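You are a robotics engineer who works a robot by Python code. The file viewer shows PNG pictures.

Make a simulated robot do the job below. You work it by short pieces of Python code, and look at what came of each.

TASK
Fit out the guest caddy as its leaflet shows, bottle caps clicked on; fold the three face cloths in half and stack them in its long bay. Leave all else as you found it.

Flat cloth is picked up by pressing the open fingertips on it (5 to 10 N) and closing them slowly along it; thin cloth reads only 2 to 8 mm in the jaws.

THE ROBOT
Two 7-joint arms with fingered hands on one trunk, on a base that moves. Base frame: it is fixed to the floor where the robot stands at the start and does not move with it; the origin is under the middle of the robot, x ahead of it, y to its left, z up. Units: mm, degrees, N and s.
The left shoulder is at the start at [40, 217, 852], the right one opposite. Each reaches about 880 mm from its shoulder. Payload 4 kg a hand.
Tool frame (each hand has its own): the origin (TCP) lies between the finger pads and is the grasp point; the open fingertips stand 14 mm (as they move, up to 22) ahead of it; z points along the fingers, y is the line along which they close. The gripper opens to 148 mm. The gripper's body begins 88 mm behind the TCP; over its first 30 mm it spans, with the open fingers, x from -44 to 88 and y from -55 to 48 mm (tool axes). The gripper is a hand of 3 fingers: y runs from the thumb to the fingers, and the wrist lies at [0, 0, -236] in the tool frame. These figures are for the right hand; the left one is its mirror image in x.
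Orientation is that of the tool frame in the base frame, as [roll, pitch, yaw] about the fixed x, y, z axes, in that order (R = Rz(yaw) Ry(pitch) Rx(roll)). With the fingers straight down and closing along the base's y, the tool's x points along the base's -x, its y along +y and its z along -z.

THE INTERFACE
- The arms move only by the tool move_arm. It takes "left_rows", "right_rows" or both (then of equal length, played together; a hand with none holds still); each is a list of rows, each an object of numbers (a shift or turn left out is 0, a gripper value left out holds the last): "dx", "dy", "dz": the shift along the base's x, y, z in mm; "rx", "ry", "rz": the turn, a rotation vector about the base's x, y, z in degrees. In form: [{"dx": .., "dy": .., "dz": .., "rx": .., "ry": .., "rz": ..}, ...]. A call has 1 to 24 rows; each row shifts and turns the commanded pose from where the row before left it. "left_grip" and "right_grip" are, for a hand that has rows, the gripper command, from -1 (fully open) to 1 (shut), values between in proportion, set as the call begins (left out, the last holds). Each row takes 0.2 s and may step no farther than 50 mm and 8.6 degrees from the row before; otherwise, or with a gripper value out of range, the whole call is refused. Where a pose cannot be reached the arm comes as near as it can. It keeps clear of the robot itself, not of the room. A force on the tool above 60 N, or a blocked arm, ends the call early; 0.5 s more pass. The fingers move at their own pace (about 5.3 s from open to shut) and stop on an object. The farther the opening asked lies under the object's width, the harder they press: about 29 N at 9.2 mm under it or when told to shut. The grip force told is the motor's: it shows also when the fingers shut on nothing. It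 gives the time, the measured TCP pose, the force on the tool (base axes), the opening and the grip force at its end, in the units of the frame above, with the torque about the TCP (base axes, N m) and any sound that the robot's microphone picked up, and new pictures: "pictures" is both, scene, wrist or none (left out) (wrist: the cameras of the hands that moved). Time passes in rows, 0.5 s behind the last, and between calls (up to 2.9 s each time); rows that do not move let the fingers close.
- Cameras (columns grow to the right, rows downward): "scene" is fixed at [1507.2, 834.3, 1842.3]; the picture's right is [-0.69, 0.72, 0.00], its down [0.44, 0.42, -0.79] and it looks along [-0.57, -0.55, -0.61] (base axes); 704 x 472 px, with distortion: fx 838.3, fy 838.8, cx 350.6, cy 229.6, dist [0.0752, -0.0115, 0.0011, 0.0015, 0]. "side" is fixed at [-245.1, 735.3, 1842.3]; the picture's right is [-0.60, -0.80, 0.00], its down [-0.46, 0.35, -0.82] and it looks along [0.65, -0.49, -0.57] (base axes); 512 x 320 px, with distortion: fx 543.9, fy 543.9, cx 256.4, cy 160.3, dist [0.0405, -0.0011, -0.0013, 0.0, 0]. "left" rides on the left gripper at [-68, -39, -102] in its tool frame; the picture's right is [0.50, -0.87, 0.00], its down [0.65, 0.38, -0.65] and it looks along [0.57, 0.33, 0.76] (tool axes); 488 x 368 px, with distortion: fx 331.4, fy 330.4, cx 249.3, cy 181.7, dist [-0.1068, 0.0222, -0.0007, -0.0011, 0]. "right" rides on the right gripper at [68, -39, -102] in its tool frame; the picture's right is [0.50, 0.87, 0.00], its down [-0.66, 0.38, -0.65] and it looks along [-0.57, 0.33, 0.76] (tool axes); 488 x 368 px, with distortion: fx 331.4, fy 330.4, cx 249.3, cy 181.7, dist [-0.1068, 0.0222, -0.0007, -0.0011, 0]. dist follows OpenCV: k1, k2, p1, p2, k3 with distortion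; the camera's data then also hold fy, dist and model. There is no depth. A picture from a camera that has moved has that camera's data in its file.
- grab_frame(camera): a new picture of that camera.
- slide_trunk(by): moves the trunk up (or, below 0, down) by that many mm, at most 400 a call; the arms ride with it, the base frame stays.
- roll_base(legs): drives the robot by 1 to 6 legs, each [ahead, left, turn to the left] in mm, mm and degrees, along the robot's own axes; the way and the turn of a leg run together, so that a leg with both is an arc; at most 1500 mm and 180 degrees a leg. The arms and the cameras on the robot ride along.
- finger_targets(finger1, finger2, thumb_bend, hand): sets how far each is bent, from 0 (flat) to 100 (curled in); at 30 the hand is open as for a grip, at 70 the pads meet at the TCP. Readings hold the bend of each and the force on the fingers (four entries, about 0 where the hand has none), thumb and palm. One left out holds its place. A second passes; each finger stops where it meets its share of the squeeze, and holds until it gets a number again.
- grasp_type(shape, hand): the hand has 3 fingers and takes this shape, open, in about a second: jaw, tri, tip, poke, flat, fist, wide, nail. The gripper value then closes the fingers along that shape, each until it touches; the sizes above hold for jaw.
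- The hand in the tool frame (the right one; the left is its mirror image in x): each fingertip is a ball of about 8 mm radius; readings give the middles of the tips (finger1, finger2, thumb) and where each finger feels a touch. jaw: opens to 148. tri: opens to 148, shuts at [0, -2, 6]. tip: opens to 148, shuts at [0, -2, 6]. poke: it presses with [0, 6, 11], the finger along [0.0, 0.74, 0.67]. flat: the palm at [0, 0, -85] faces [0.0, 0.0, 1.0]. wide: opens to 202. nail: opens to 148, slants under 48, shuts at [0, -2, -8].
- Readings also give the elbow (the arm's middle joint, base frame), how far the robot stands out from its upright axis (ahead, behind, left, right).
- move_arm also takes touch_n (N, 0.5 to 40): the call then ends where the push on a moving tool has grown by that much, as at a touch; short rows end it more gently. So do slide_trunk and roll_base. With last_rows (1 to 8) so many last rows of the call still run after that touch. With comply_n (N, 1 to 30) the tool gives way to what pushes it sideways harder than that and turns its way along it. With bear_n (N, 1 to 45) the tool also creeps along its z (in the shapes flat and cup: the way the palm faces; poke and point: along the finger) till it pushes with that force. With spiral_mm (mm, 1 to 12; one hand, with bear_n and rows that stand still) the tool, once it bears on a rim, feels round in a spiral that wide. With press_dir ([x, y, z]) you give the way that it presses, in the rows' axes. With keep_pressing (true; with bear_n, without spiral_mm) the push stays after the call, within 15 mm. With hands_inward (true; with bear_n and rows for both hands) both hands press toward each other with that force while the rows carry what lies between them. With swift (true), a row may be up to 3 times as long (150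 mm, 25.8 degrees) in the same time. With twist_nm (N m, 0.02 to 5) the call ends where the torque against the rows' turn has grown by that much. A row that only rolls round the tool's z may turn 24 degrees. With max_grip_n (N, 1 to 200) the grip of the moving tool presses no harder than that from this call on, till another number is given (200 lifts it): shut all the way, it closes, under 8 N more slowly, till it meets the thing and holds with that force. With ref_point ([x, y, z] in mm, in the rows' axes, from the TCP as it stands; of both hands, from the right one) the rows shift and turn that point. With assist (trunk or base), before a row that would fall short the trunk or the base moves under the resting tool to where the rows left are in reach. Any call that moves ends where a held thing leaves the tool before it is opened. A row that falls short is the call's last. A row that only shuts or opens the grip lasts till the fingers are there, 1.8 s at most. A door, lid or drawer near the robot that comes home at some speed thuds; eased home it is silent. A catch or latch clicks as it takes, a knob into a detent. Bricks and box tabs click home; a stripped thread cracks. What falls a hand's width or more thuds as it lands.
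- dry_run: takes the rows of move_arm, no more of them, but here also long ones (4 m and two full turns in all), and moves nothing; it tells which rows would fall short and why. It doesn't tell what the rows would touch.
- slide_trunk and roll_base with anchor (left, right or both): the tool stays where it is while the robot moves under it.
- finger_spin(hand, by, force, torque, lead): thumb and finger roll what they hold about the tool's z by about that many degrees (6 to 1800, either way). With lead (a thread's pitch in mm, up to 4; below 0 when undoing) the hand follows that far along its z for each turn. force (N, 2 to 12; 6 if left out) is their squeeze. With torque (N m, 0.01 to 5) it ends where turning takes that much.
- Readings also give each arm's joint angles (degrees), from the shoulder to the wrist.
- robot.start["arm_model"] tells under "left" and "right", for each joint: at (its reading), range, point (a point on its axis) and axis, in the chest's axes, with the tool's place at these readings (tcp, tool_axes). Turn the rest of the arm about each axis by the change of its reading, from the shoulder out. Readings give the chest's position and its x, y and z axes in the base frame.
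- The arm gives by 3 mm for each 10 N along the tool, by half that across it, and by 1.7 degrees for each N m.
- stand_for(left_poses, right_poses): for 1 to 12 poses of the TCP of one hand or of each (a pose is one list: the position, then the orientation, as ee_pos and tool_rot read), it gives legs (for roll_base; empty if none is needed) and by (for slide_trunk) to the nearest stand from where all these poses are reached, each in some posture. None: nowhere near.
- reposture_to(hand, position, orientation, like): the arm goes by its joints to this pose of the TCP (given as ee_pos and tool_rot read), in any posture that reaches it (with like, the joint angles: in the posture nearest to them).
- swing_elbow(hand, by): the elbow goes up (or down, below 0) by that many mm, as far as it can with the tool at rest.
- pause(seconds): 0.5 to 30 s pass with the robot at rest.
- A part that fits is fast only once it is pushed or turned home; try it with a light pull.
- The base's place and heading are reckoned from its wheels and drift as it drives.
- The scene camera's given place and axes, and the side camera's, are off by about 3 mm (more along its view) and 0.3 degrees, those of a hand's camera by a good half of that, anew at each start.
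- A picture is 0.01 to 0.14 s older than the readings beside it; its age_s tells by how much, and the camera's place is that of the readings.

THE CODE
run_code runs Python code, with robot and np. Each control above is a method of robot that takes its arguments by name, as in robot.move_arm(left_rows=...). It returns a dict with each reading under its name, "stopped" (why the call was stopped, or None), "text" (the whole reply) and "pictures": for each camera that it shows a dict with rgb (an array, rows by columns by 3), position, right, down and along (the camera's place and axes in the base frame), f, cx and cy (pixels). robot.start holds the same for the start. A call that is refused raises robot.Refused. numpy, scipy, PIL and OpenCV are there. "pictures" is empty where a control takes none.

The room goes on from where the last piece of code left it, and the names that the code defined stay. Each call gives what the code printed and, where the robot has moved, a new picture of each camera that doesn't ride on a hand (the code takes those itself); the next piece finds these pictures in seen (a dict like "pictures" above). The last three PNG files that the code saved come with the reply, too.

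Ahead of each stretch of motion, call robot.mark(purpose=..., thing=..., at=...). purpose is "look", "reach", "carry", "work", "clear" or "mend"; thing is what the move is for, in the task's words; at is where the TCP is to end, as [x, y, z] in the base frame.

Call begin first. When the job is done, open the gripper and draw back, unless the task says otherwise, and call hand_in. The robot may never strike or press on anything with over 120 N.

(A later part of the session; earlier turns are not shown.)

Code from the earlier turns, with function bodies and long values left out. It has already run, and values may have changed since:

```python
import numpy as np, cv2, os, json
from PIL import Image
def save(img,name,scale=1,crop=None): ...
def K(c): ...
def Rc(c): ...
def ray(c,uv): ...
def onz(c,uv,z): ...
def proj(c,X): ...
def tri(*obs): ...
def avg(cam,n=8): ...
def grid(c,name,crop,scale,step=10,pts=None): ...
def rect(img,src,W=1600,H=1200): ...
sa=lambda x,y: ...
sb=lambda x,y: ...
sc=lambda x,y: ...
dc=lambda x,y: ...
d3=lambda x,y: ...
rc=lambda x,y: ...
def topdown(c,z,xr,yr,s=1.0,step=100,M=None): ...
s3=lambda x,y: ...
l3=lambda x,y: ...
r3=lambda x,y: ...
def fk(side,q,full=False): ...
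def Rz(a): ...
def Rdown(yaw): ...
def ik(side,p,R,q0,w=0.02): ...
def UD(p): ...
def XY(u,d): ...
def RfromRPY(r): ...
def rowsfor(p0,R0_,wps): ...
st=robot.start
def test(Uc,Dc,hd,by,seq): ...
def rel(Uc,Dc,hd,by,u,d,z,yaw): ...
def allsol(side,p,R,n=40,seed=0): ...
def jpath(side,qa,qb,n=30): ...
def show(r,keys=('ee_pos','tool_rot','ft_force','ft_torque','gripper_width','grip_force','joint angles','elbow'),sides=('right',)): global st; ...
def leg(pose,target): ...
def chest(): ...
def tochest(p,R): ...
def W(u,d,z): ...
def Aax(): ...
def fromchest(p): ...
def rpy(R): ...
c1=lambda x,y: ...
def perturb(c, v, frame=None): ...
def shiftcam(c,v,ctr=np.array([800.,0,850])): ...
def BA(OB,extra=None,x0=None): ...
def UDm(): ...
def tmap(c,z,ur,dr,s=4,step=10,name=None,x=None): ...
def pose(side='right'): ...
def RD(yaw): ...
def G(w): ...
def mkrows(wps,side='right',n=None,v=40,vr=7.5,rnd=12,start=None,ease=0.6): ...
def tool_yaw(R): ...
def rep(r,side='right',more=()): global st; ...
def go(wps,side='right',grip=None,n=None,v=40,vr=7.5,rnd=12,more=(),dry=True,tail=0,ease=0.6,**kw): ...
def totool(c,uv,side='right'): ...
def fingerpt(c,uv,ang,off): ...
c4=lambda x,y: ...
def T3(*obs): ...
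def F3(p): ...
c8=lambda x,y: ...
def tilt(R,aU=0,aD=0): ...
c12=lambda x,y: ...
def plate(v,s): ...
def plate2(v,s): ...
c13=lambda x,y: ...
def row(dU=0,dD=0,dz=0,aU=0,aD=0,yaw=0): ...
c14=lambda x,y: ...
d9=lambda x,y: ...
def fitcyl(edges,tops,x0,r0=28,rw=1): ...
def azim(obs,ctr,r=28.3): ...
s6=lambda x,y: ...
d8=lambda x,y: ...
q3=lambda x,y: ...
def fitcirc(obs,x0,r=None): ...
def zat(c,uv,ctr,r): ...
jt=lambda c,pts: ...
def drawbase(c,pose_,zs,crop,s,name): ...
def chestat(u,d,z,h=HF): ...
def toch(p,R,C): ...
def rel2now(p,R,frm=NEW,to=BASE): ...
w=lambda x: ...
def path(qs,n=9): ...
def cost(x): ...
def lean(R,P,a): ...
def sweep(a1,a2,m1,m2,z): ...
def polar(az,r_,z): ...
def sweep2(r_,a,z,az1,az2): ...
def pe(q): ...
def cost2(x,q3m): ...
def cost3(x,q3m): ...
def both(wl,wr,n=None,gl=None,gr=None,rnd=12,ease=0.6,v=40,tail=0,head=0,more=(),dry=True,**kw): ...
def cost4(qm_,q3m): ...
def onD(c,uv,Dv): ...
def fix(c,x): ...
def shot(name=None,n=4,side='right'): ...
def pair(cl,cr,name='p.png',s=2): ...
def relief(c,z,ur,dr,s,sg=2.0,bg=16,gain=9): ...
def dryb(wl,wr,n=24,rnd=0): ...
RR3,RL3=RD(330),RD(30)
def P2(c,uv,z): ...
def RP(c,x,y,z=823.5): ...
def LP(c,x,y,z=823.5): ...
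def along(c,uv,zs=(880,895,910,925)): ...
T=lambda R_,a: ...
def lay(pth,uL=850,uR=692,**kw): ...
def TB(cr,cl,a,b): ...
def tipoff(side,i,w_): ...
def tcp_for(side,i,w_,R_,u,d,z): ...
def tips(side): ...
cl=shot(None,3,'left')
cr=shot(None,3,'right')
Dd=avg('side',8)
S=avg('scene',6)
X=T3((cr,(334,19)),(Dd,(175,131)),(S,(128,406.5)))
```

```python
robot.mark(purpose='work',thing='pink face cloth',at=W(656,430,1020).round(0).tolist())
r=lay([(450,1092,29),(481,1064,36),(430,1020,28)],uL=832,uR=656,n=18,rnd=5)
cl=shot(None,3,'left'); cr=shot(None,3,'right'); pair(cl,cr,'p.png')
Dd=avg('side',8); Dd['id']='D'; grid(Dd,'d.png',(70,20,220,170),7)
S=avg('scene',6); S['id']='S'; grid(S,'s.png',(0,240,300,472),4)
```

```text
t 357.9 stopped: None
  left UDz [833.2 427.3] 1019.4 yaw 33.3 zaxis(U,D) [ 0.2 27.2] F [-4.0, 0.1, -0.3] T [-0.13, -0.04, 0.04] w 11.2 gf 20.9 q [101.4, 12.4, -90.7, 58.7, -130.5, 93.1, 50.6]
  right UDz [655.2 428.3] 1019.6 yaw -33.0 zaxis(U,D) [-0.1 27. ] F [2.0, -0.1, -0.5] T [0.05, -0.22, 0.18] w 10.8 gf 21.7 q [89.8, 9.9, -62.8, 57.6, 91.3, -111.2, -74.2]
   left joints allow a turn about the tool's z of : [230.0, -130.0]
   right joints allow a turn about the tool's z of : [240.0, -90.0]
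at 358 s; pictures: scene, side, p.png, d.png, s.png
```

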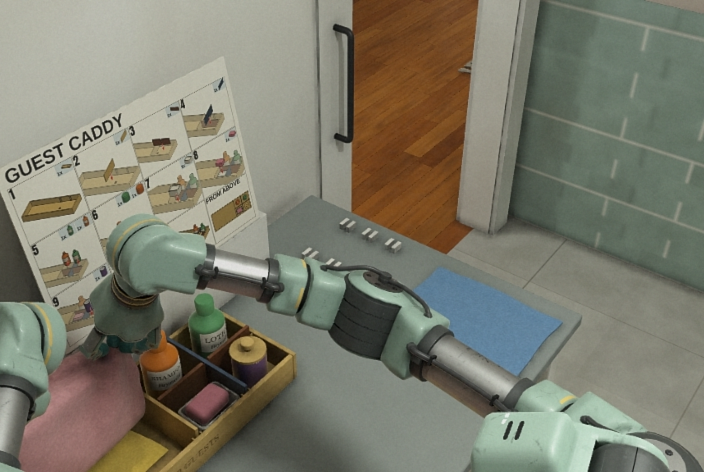

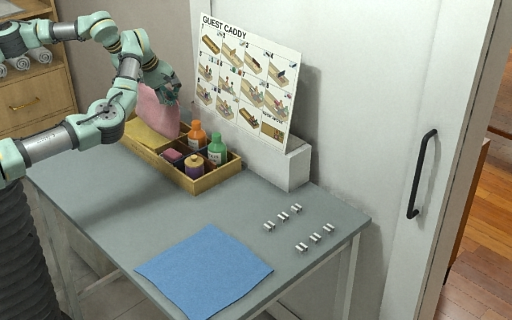

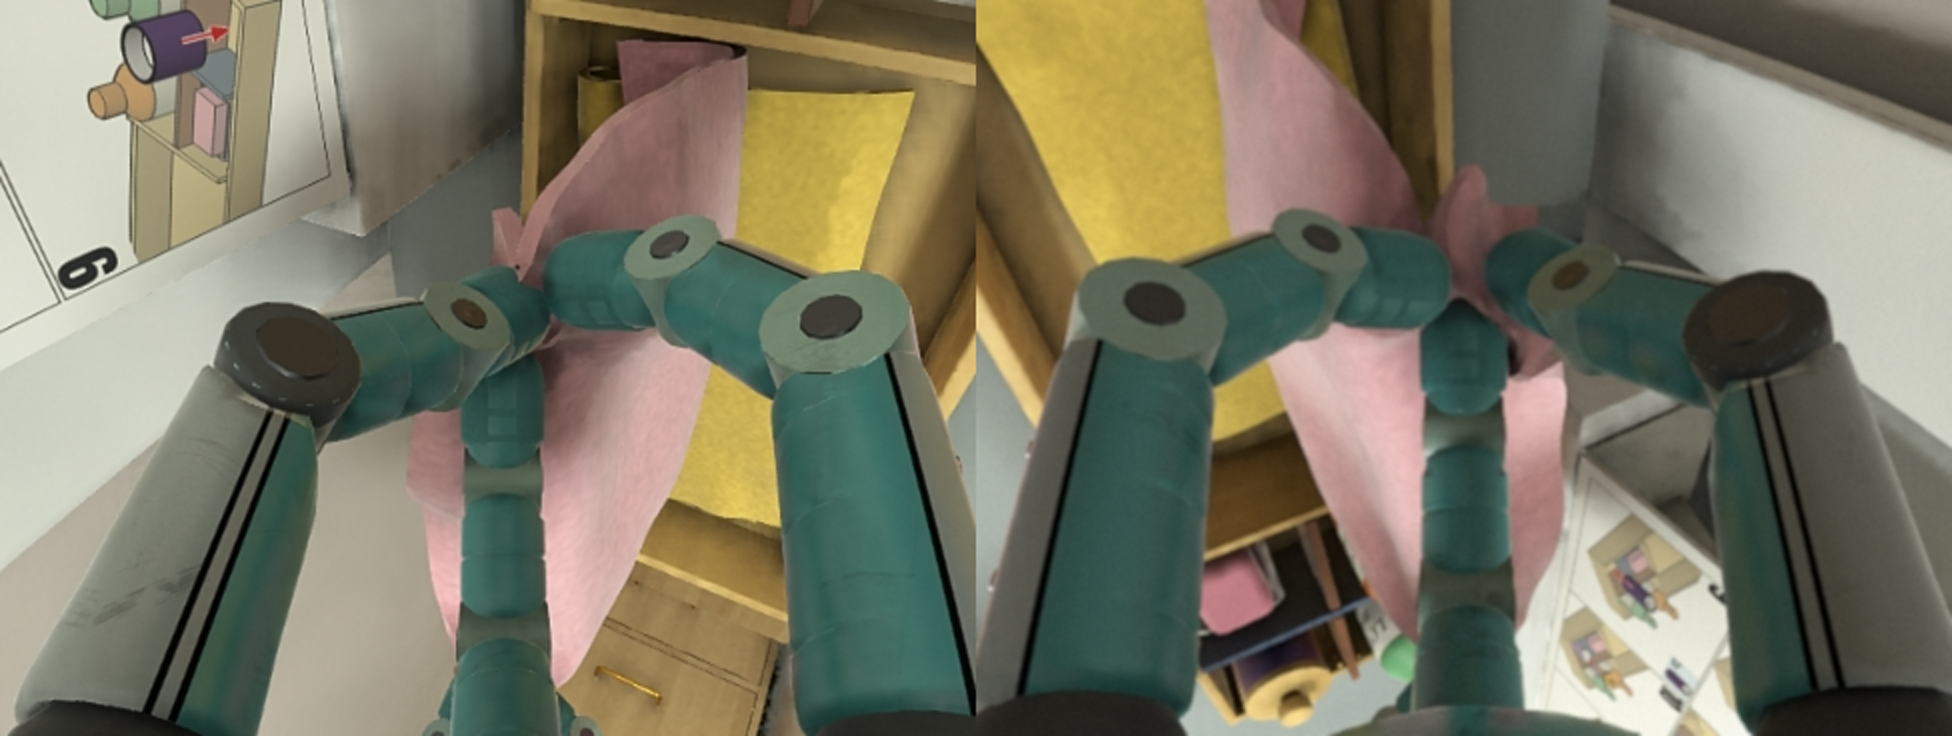

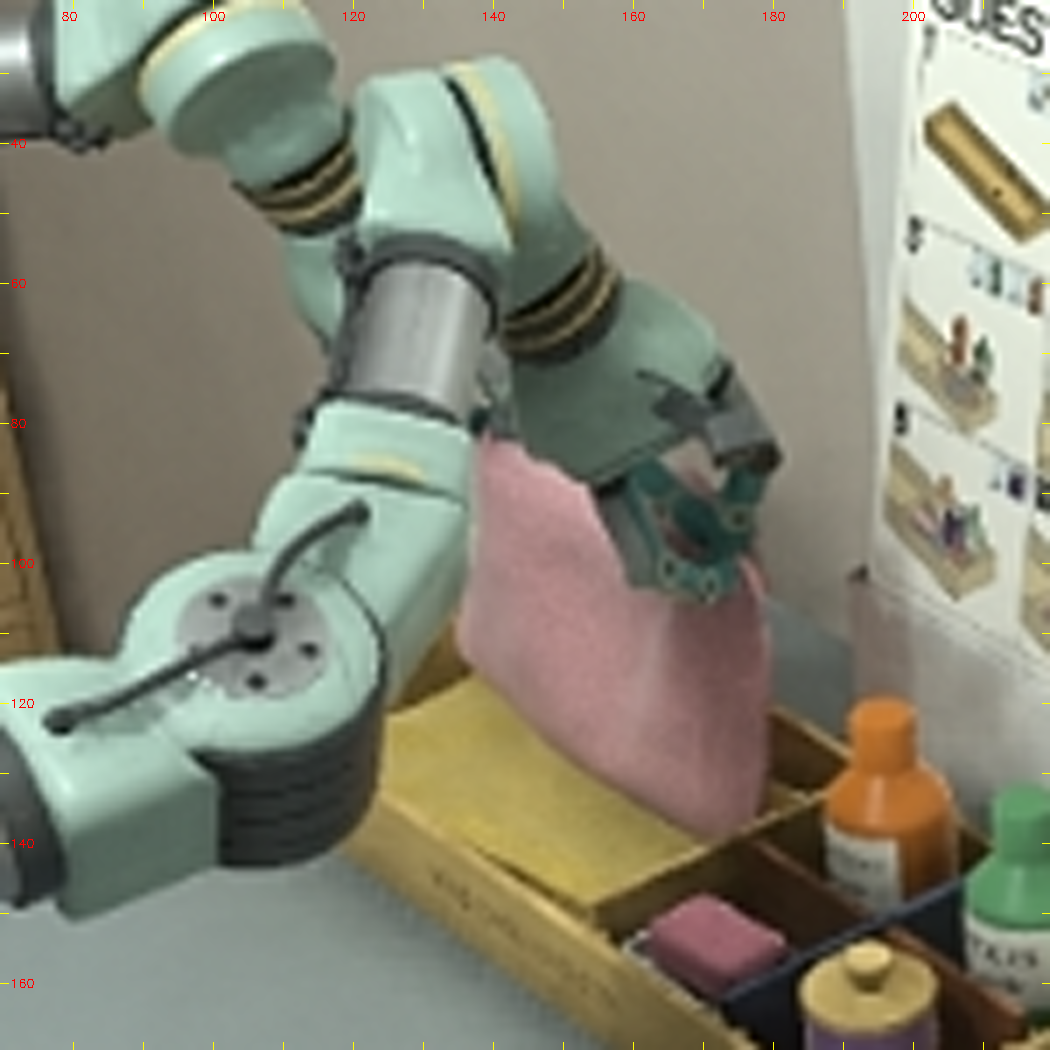

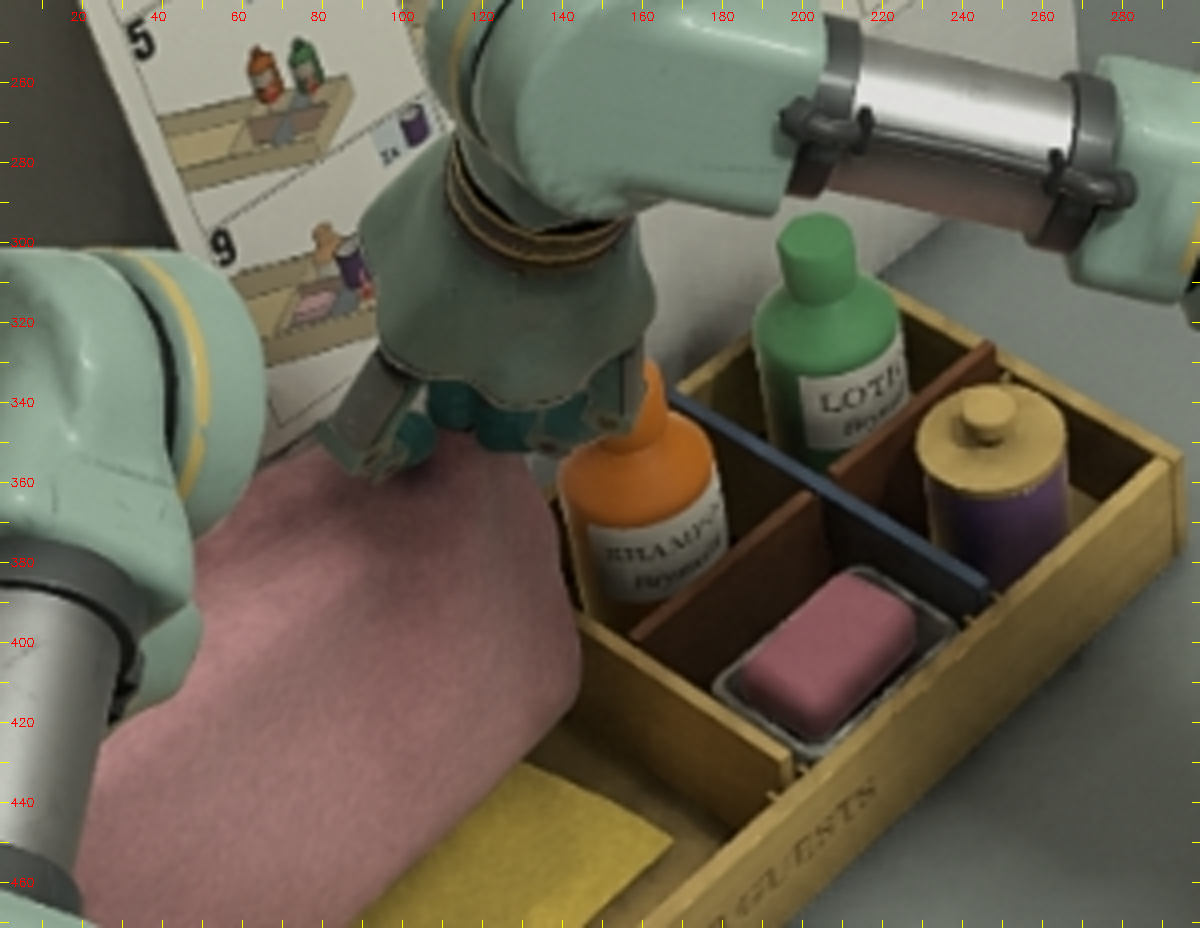

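```python
print('lower right corner',[RP(cr,617,42,z) for z in (845,855,865)],'left edge',[LP(cl,1302,30,z) for z in (845,855)])
robot.mark(purpose='work',thing='pink face cloth',at=W(657,345,945).round(0).tolist())
r=lay([(345,945,18)],uL=832,uR=658,n=11)
cl=shot(None,3,'left'); cr=shot(None,3,'right'); pair(cl,cr,'p.png')
Dd=avg('side',8); Dd['id']='D'; grid(Dd,'d.png',(70,40,220,190),7)
S=avg('scene',6); S['id']='S'; grid(S,'s.png',(0,240,300,472),4)
```

```text
lower right corner [array([646.7, 469.8]), array([644.1, 466.4]), array([641.4, 463.1])] left edge [array([849.7, 446.5]), array([852. , 443.9])]
t 360.7 stopped: None
  left UDz [833.2 344.5] 945.4 yaw 31.1 zaxis(U,D) [ 0.1 17.8] F [-2.8, 0.5, 0.6] T [-0.12, 0.0, 0.03] w 11.2 gf 21.0 q [97.2, 18.9, -92.4, 77.6, -129.5, 98.6, 59.9]
  right UDz [656.7 344.5] 946.2 yaw -31.4 zaxis(U,D) [-0.2 17.7] F [1.5, -0.3, 0.2] T [0.12, -0.17, 0.1] w 10.8 gf 21.3 q [84.0, 17.2, -68.2, 77.3, 105.3, -120.6, -55.4]
   left joints allow a turn about the tool's z of : [240.0, -130.0]
   right joints allow a turn about the tool's z of : [240.0, -120.0]
at 361 s; pictures: scene, side, p.png, d.png, s.png
```

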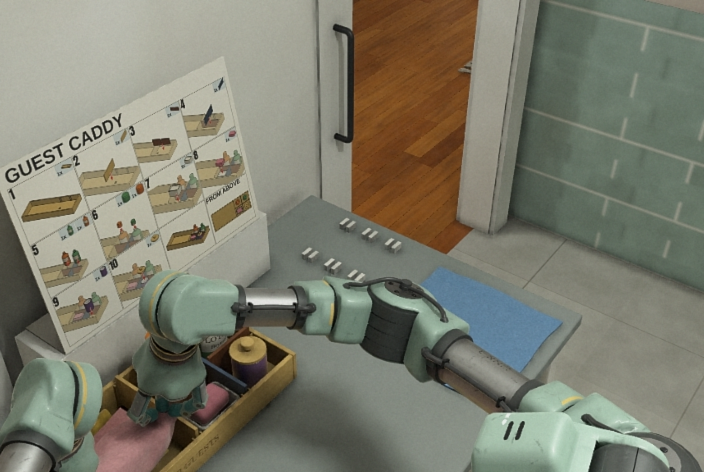

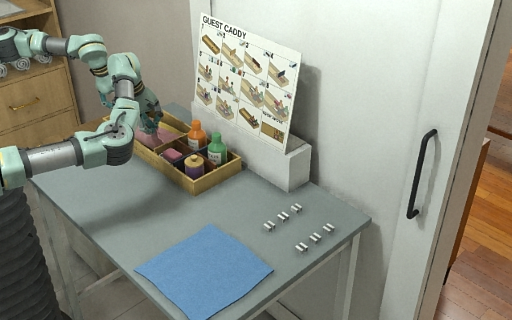

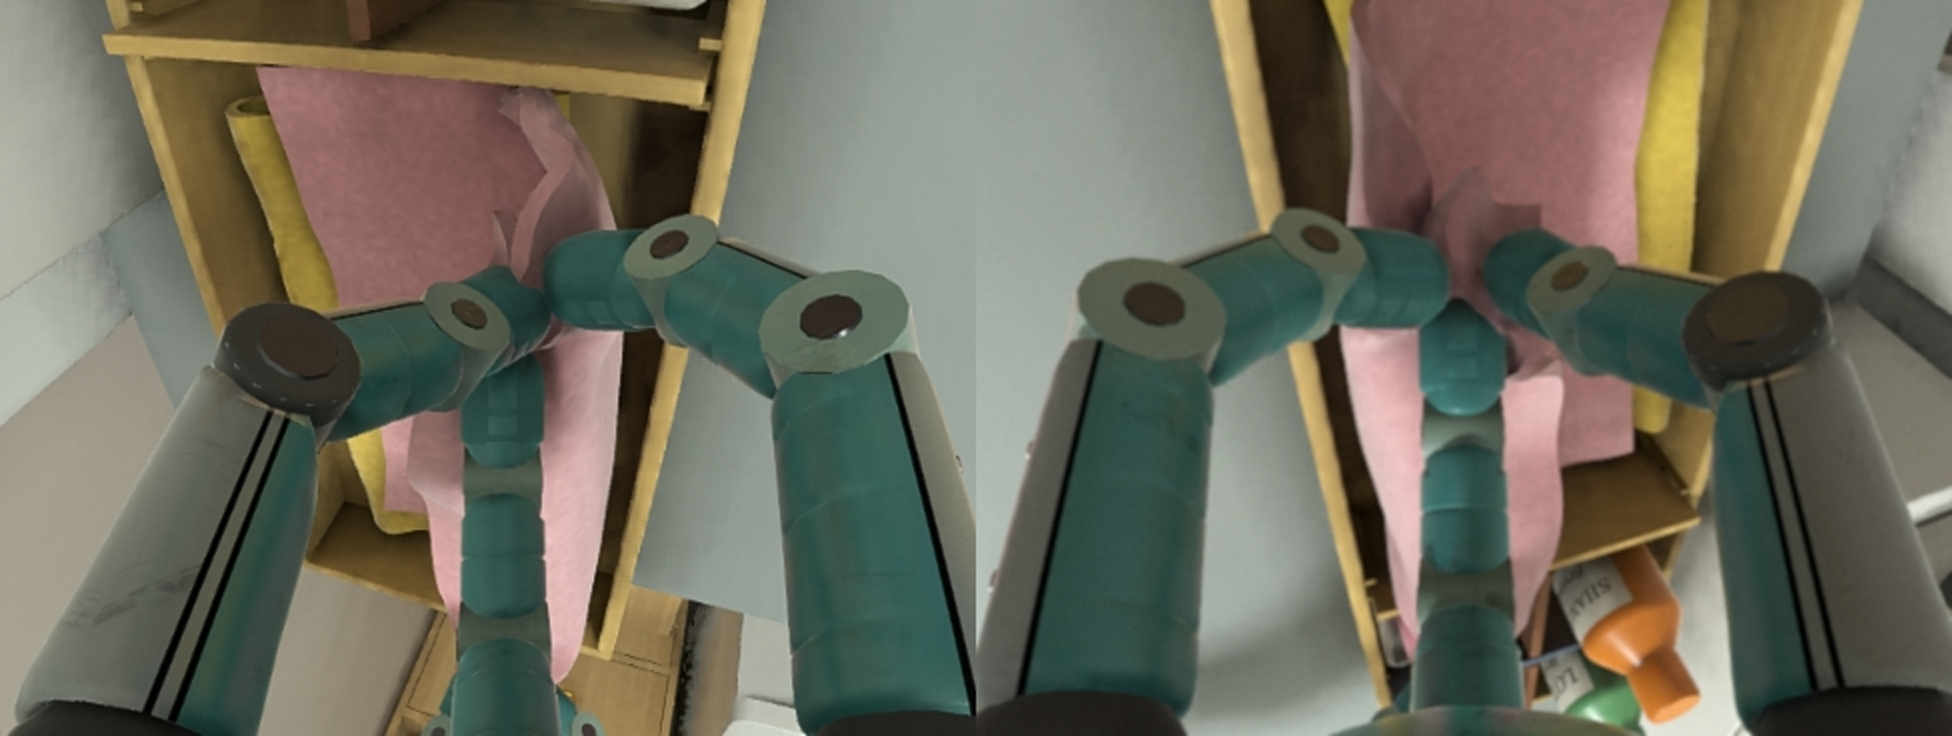

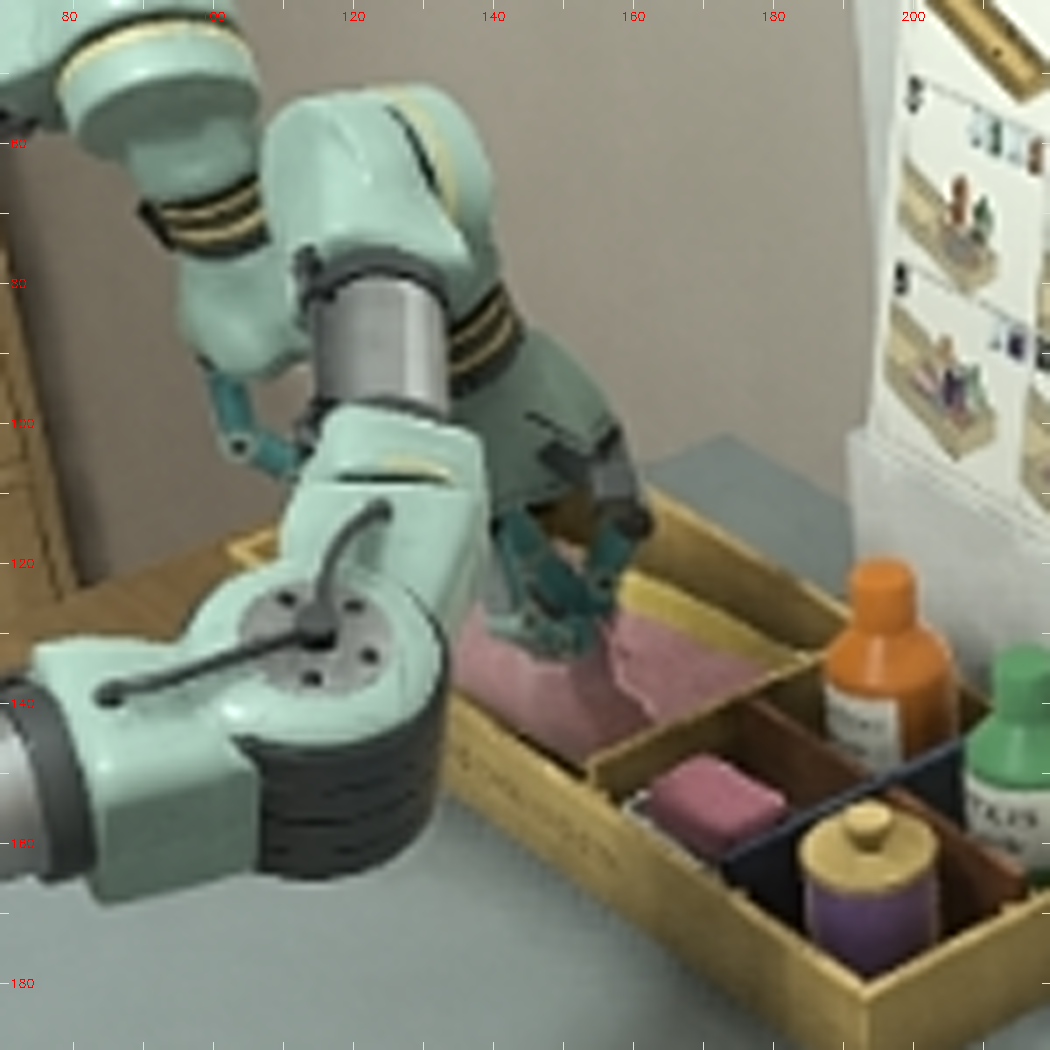

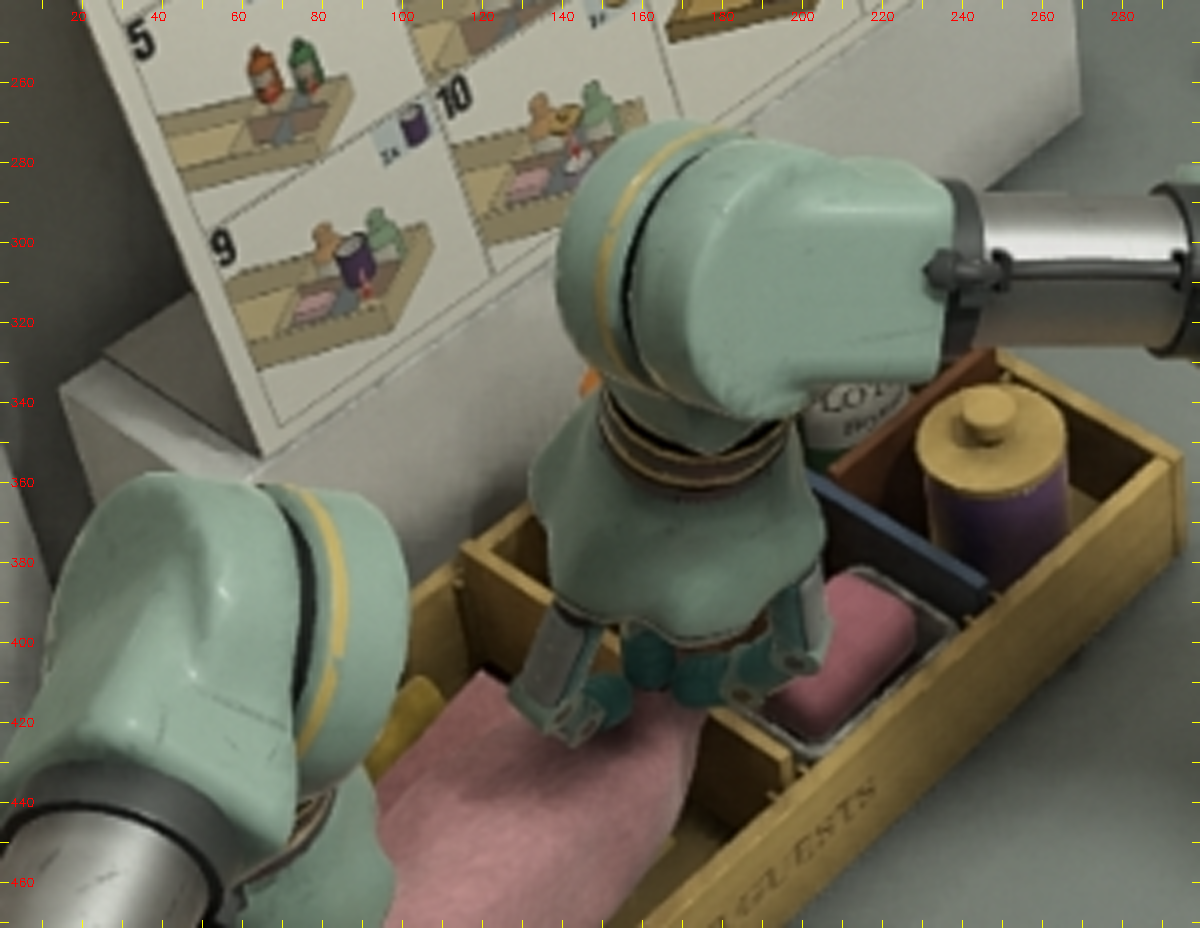

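```python
print('lowR',TB(cr,cl,(257,67),(1633,449)),T3((cr,(128.2,33.3)),(S,(120,407.5))))
print('lowL',[RP(cr,386,511,z) for z in (840,846,852)])
for px in [(1667,2),(1645,100),(1634,200)]: print([LP(cl,*px,z) for z in (840,846)])
a=tmap(cr,844,(620,930),(300,500),s=3,step=20)
b=tmap(cl,844,(620,930),(300,500),s=3,step=20)
Image.fromarray(np.vstack([a,b])).save('t.png')
```

```text
lowR (array([645.4, 467.2]), np.float64(843.0), [1.0, 1.0]) (array([643.1, 462.9]), np.float64(851.3), [0.7, 0.7])
lowL [array([895.4, 450.6]), array([886.1, 446.6]), array([876.8, 442.6])]
[array([865.8, 444.1]), array([867.1, 440.2])]
[array([833.5, 441.1]), array([835.8, 437.3])]
[array([794.4, 442.8]), array([797.8, 439. ])]
at 361 s; pictures: t.png
```

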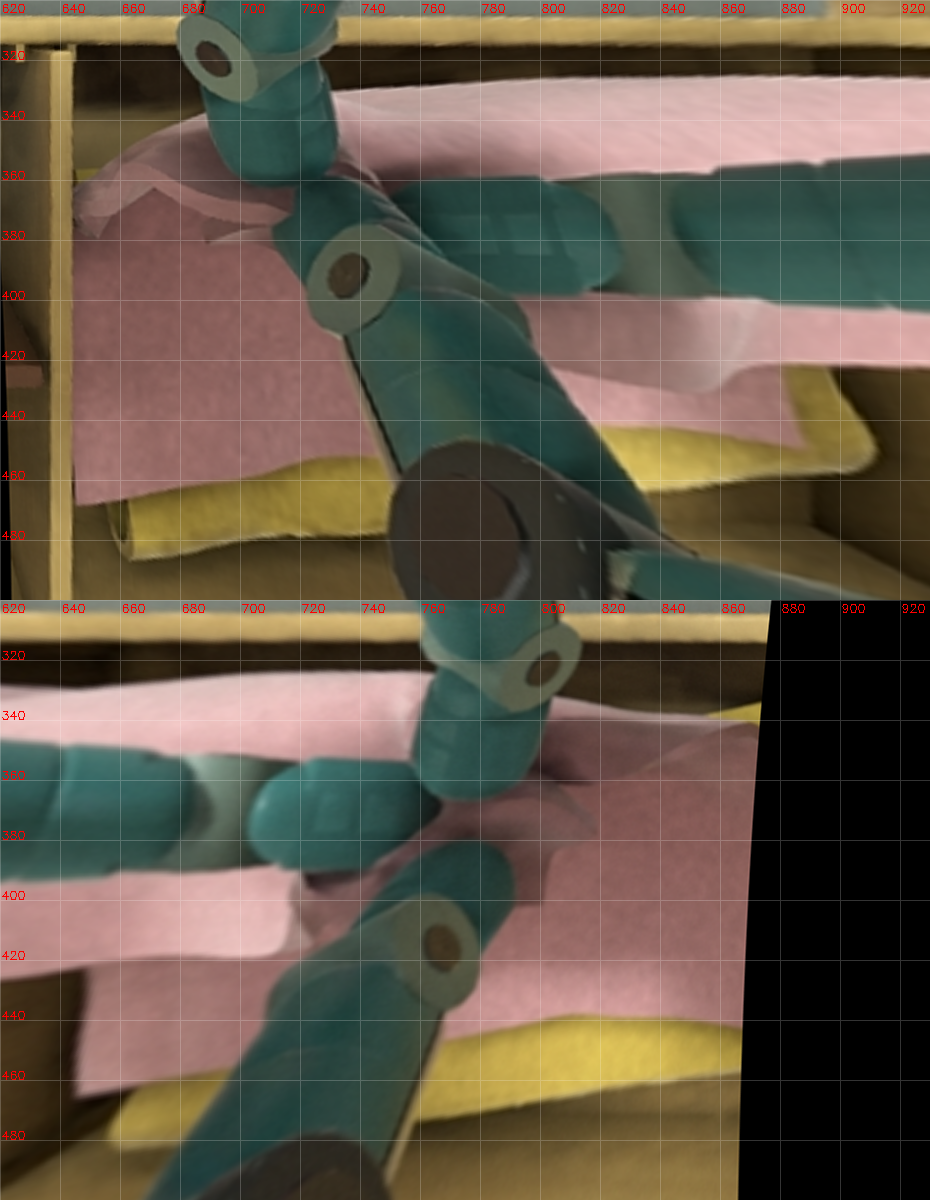

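```python
robot.mark(purpose='work',thing='pink face cloth',at=W(660,431,900).round(0).tolist())
r=both([(W(833,375,930),tilt(RL3,0,19)),(W(835,417,900),tilt(RL3,0,22))],[(W(659,382,930),tilt(RR3,0,19)),(W(660,431,900),tilt(RR3,0,23))],n=11,rnd=10)
cl=shot(None,3,'left'); cr=shot(None,3,'right'); pair(cl,cr,'p.png')
Dd=avg('side',8); Dd['id']='D'; grid(Dd,'d.png',(70,40,220,190),7)
S=avg('scene',6); S['id']='S'; grid(S,'s.png',(0,240,300,472),4)
```

```text
t 364.3 stopped: None
  left UDz [835.5 416.3] 900.3 yaw 31.8 zaxis(U,D) [-0.  21.1] F [-2.2, 1.1, 0.7] T [-0.21, -0.07, 0.04] w 11.2 gf 21.2 q [91.2, 12.1, -91.9, 57.2, -130.1, 88.2, 52.2]
  right UDz [660.5 430.2] 899.9 yaw -32.1 zaxis(U,D) [ 0.1 22. ] F [0.5, -0.1, -0.6] T [0.01, -0.17, 0.11] w 10.8 gf 20.7 q [80.6, 7.6, -64.5, 51.3, 84.6, -101.5, -80.8]
   left joints allow a turn about the tool's z of : [230.0, -130.0]
   right joints allow a turn about the tool's z of : [260.0, -90.0]
at 364 s; pictures: scene, side, p.png, d.png, s.png
```

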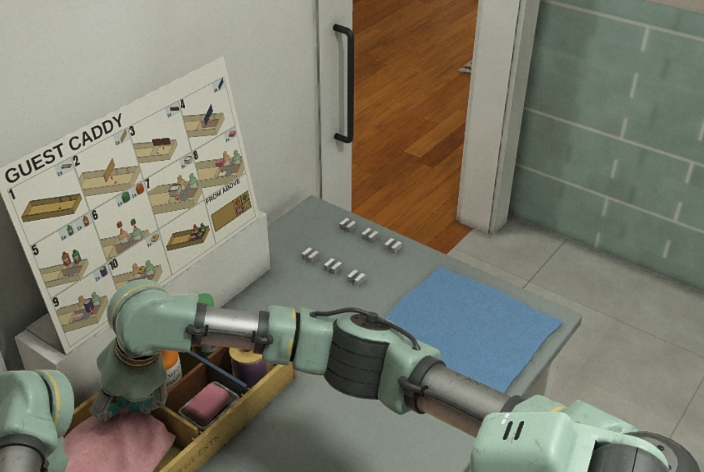

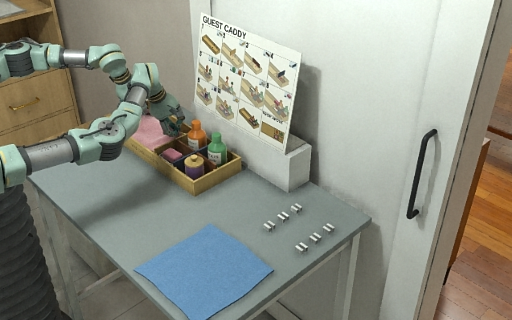

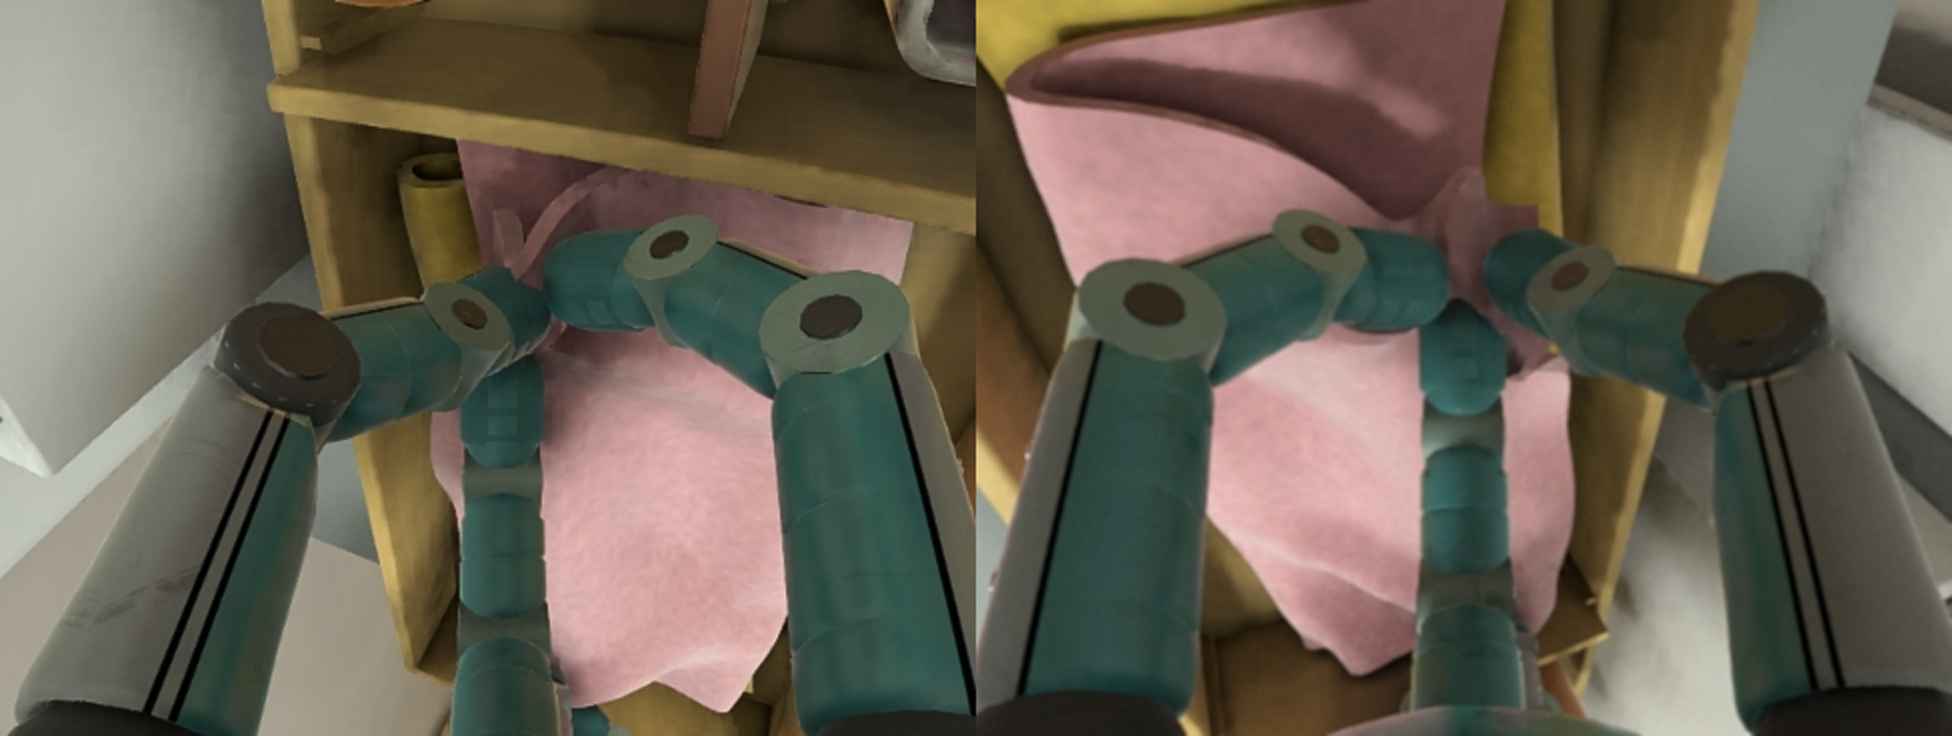

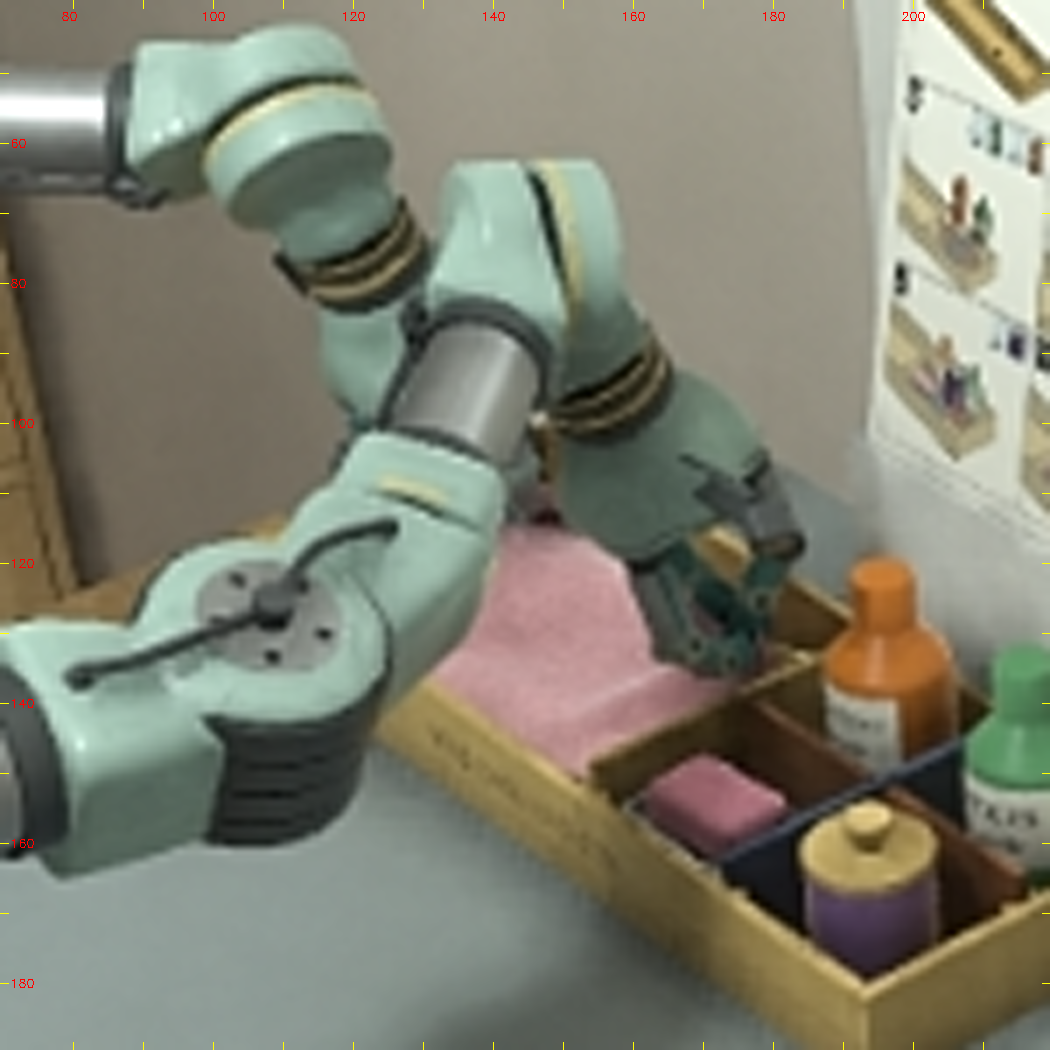

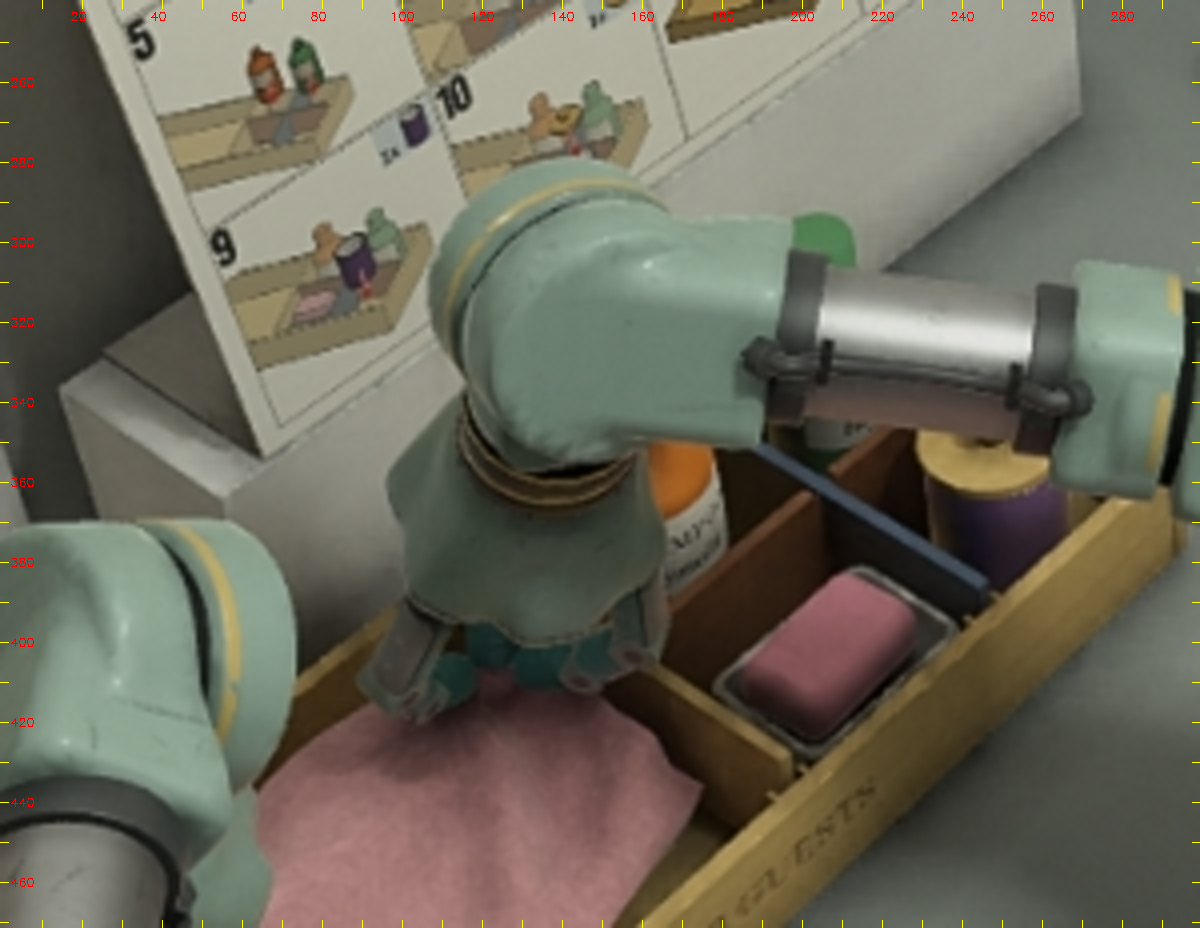

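```python
robot.mark(purpose='clear',thing='pink face cloth',at=W(665,405,985).round(0).tolist())
rl=[row(dU=6,dz=-2),row(dU=6,dz=-2),row(dU=7),row(dU=7),row(dU=4),row(),row()]
rr=[row(dU=5,dz=-2),row(dU=3,dz=-2),row(),row(dU=-2),row(),row(),row()]
r=rep(robot.move_arm(left_rows=rl,right_rows=rr,left_grip=G(48),right_grip=G(48)),'both')
cl=shot(None,2,'left'); cr=shot(None,2,'right'); pair(cl,cr,'p0.png')
r=both([(W(866,410,935),tilt(RL3,0,20)),(W(872,385,985),tilt(RL3,0,14))],[(W(667,422,935),tilt(RR3,0,20)),(W(668,385,985),tilt(RR3,0,14))],n=8,rnd=8)
cl=shot(None,4,'left'); cr=shot(None,4,'right'); pair(cl,cr,'p.png')
a=tmap(cr,848,(620,930),(300,500),s=3,step=20)
b=tmap(cl,848,(620,930),(300,500),s=3,step=20)
Image.fromarray(np.vstack([a,b])).save('t.png')
```

```text
t 365.9 stopped: None
  left UDz [865.4 416. ] 896.6 yaw 31.7 zaxis(U,D) [ 0.1 21.1] F [-0.7, 1.2, 0.2] T [-0.2, -0.09, 0.04] w 48.8 gf 0.0 q [90.9, 16.1, -91.9, 60.0, -130.0, 87.5, 51.4]
  right UDz [666.4 430.9] 896.4 yaw -32.1 zaxis(U,D) [ 0.1 22. ] F [-1.3, -0.7, 0.0] T [0.07, -0.2, 0.13] w 47.6 gf 0.1 q [80.5, 6.7, -64.6, 50.2, 84.0, -100.9, -81.1]
   left_mean force : [-0.65, 1.02, 0.01]
   right_mean force : [-1.37, -0.58, -0.12]
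   left joints allow a turn about the tool's z of : [230.0, -130.0]
   right joints allow a turn about the tool's z of : [260.0, -90.0]
t 368.3 stopped: None
  left UDz [872.2 384.7] 984.7 yaw 30.8 zaxis(U,D) [-0.1 14. ] F [-0.2, 0.6, -0.1] T [-0.11, 0.0, -0.01] w 48.8 gf 0.0 q [101.1, 16.1, -93.6, 58.2, -122.1, 101.9, 41.2]
  right UDz [667.9 385. ] 984.5 yaw -30.8 zaxis(U,D) [-0.2 14.3] F [-0.4, -0.7, -0.4] T [0.09, -0.06, 0.03] w 47.6 gf 0.0 q [88.9, 7.1, -62.5, 53.4, 105.1, -124.0, -67.4]
   left joints allow a turn about the tool's z of : [210.0, -150.0]
   right joints allow a turn about the tool's z of : [250.0, -100.0]
at 368 s; pictures: scene, side, p0.png, p.png, t.png
```

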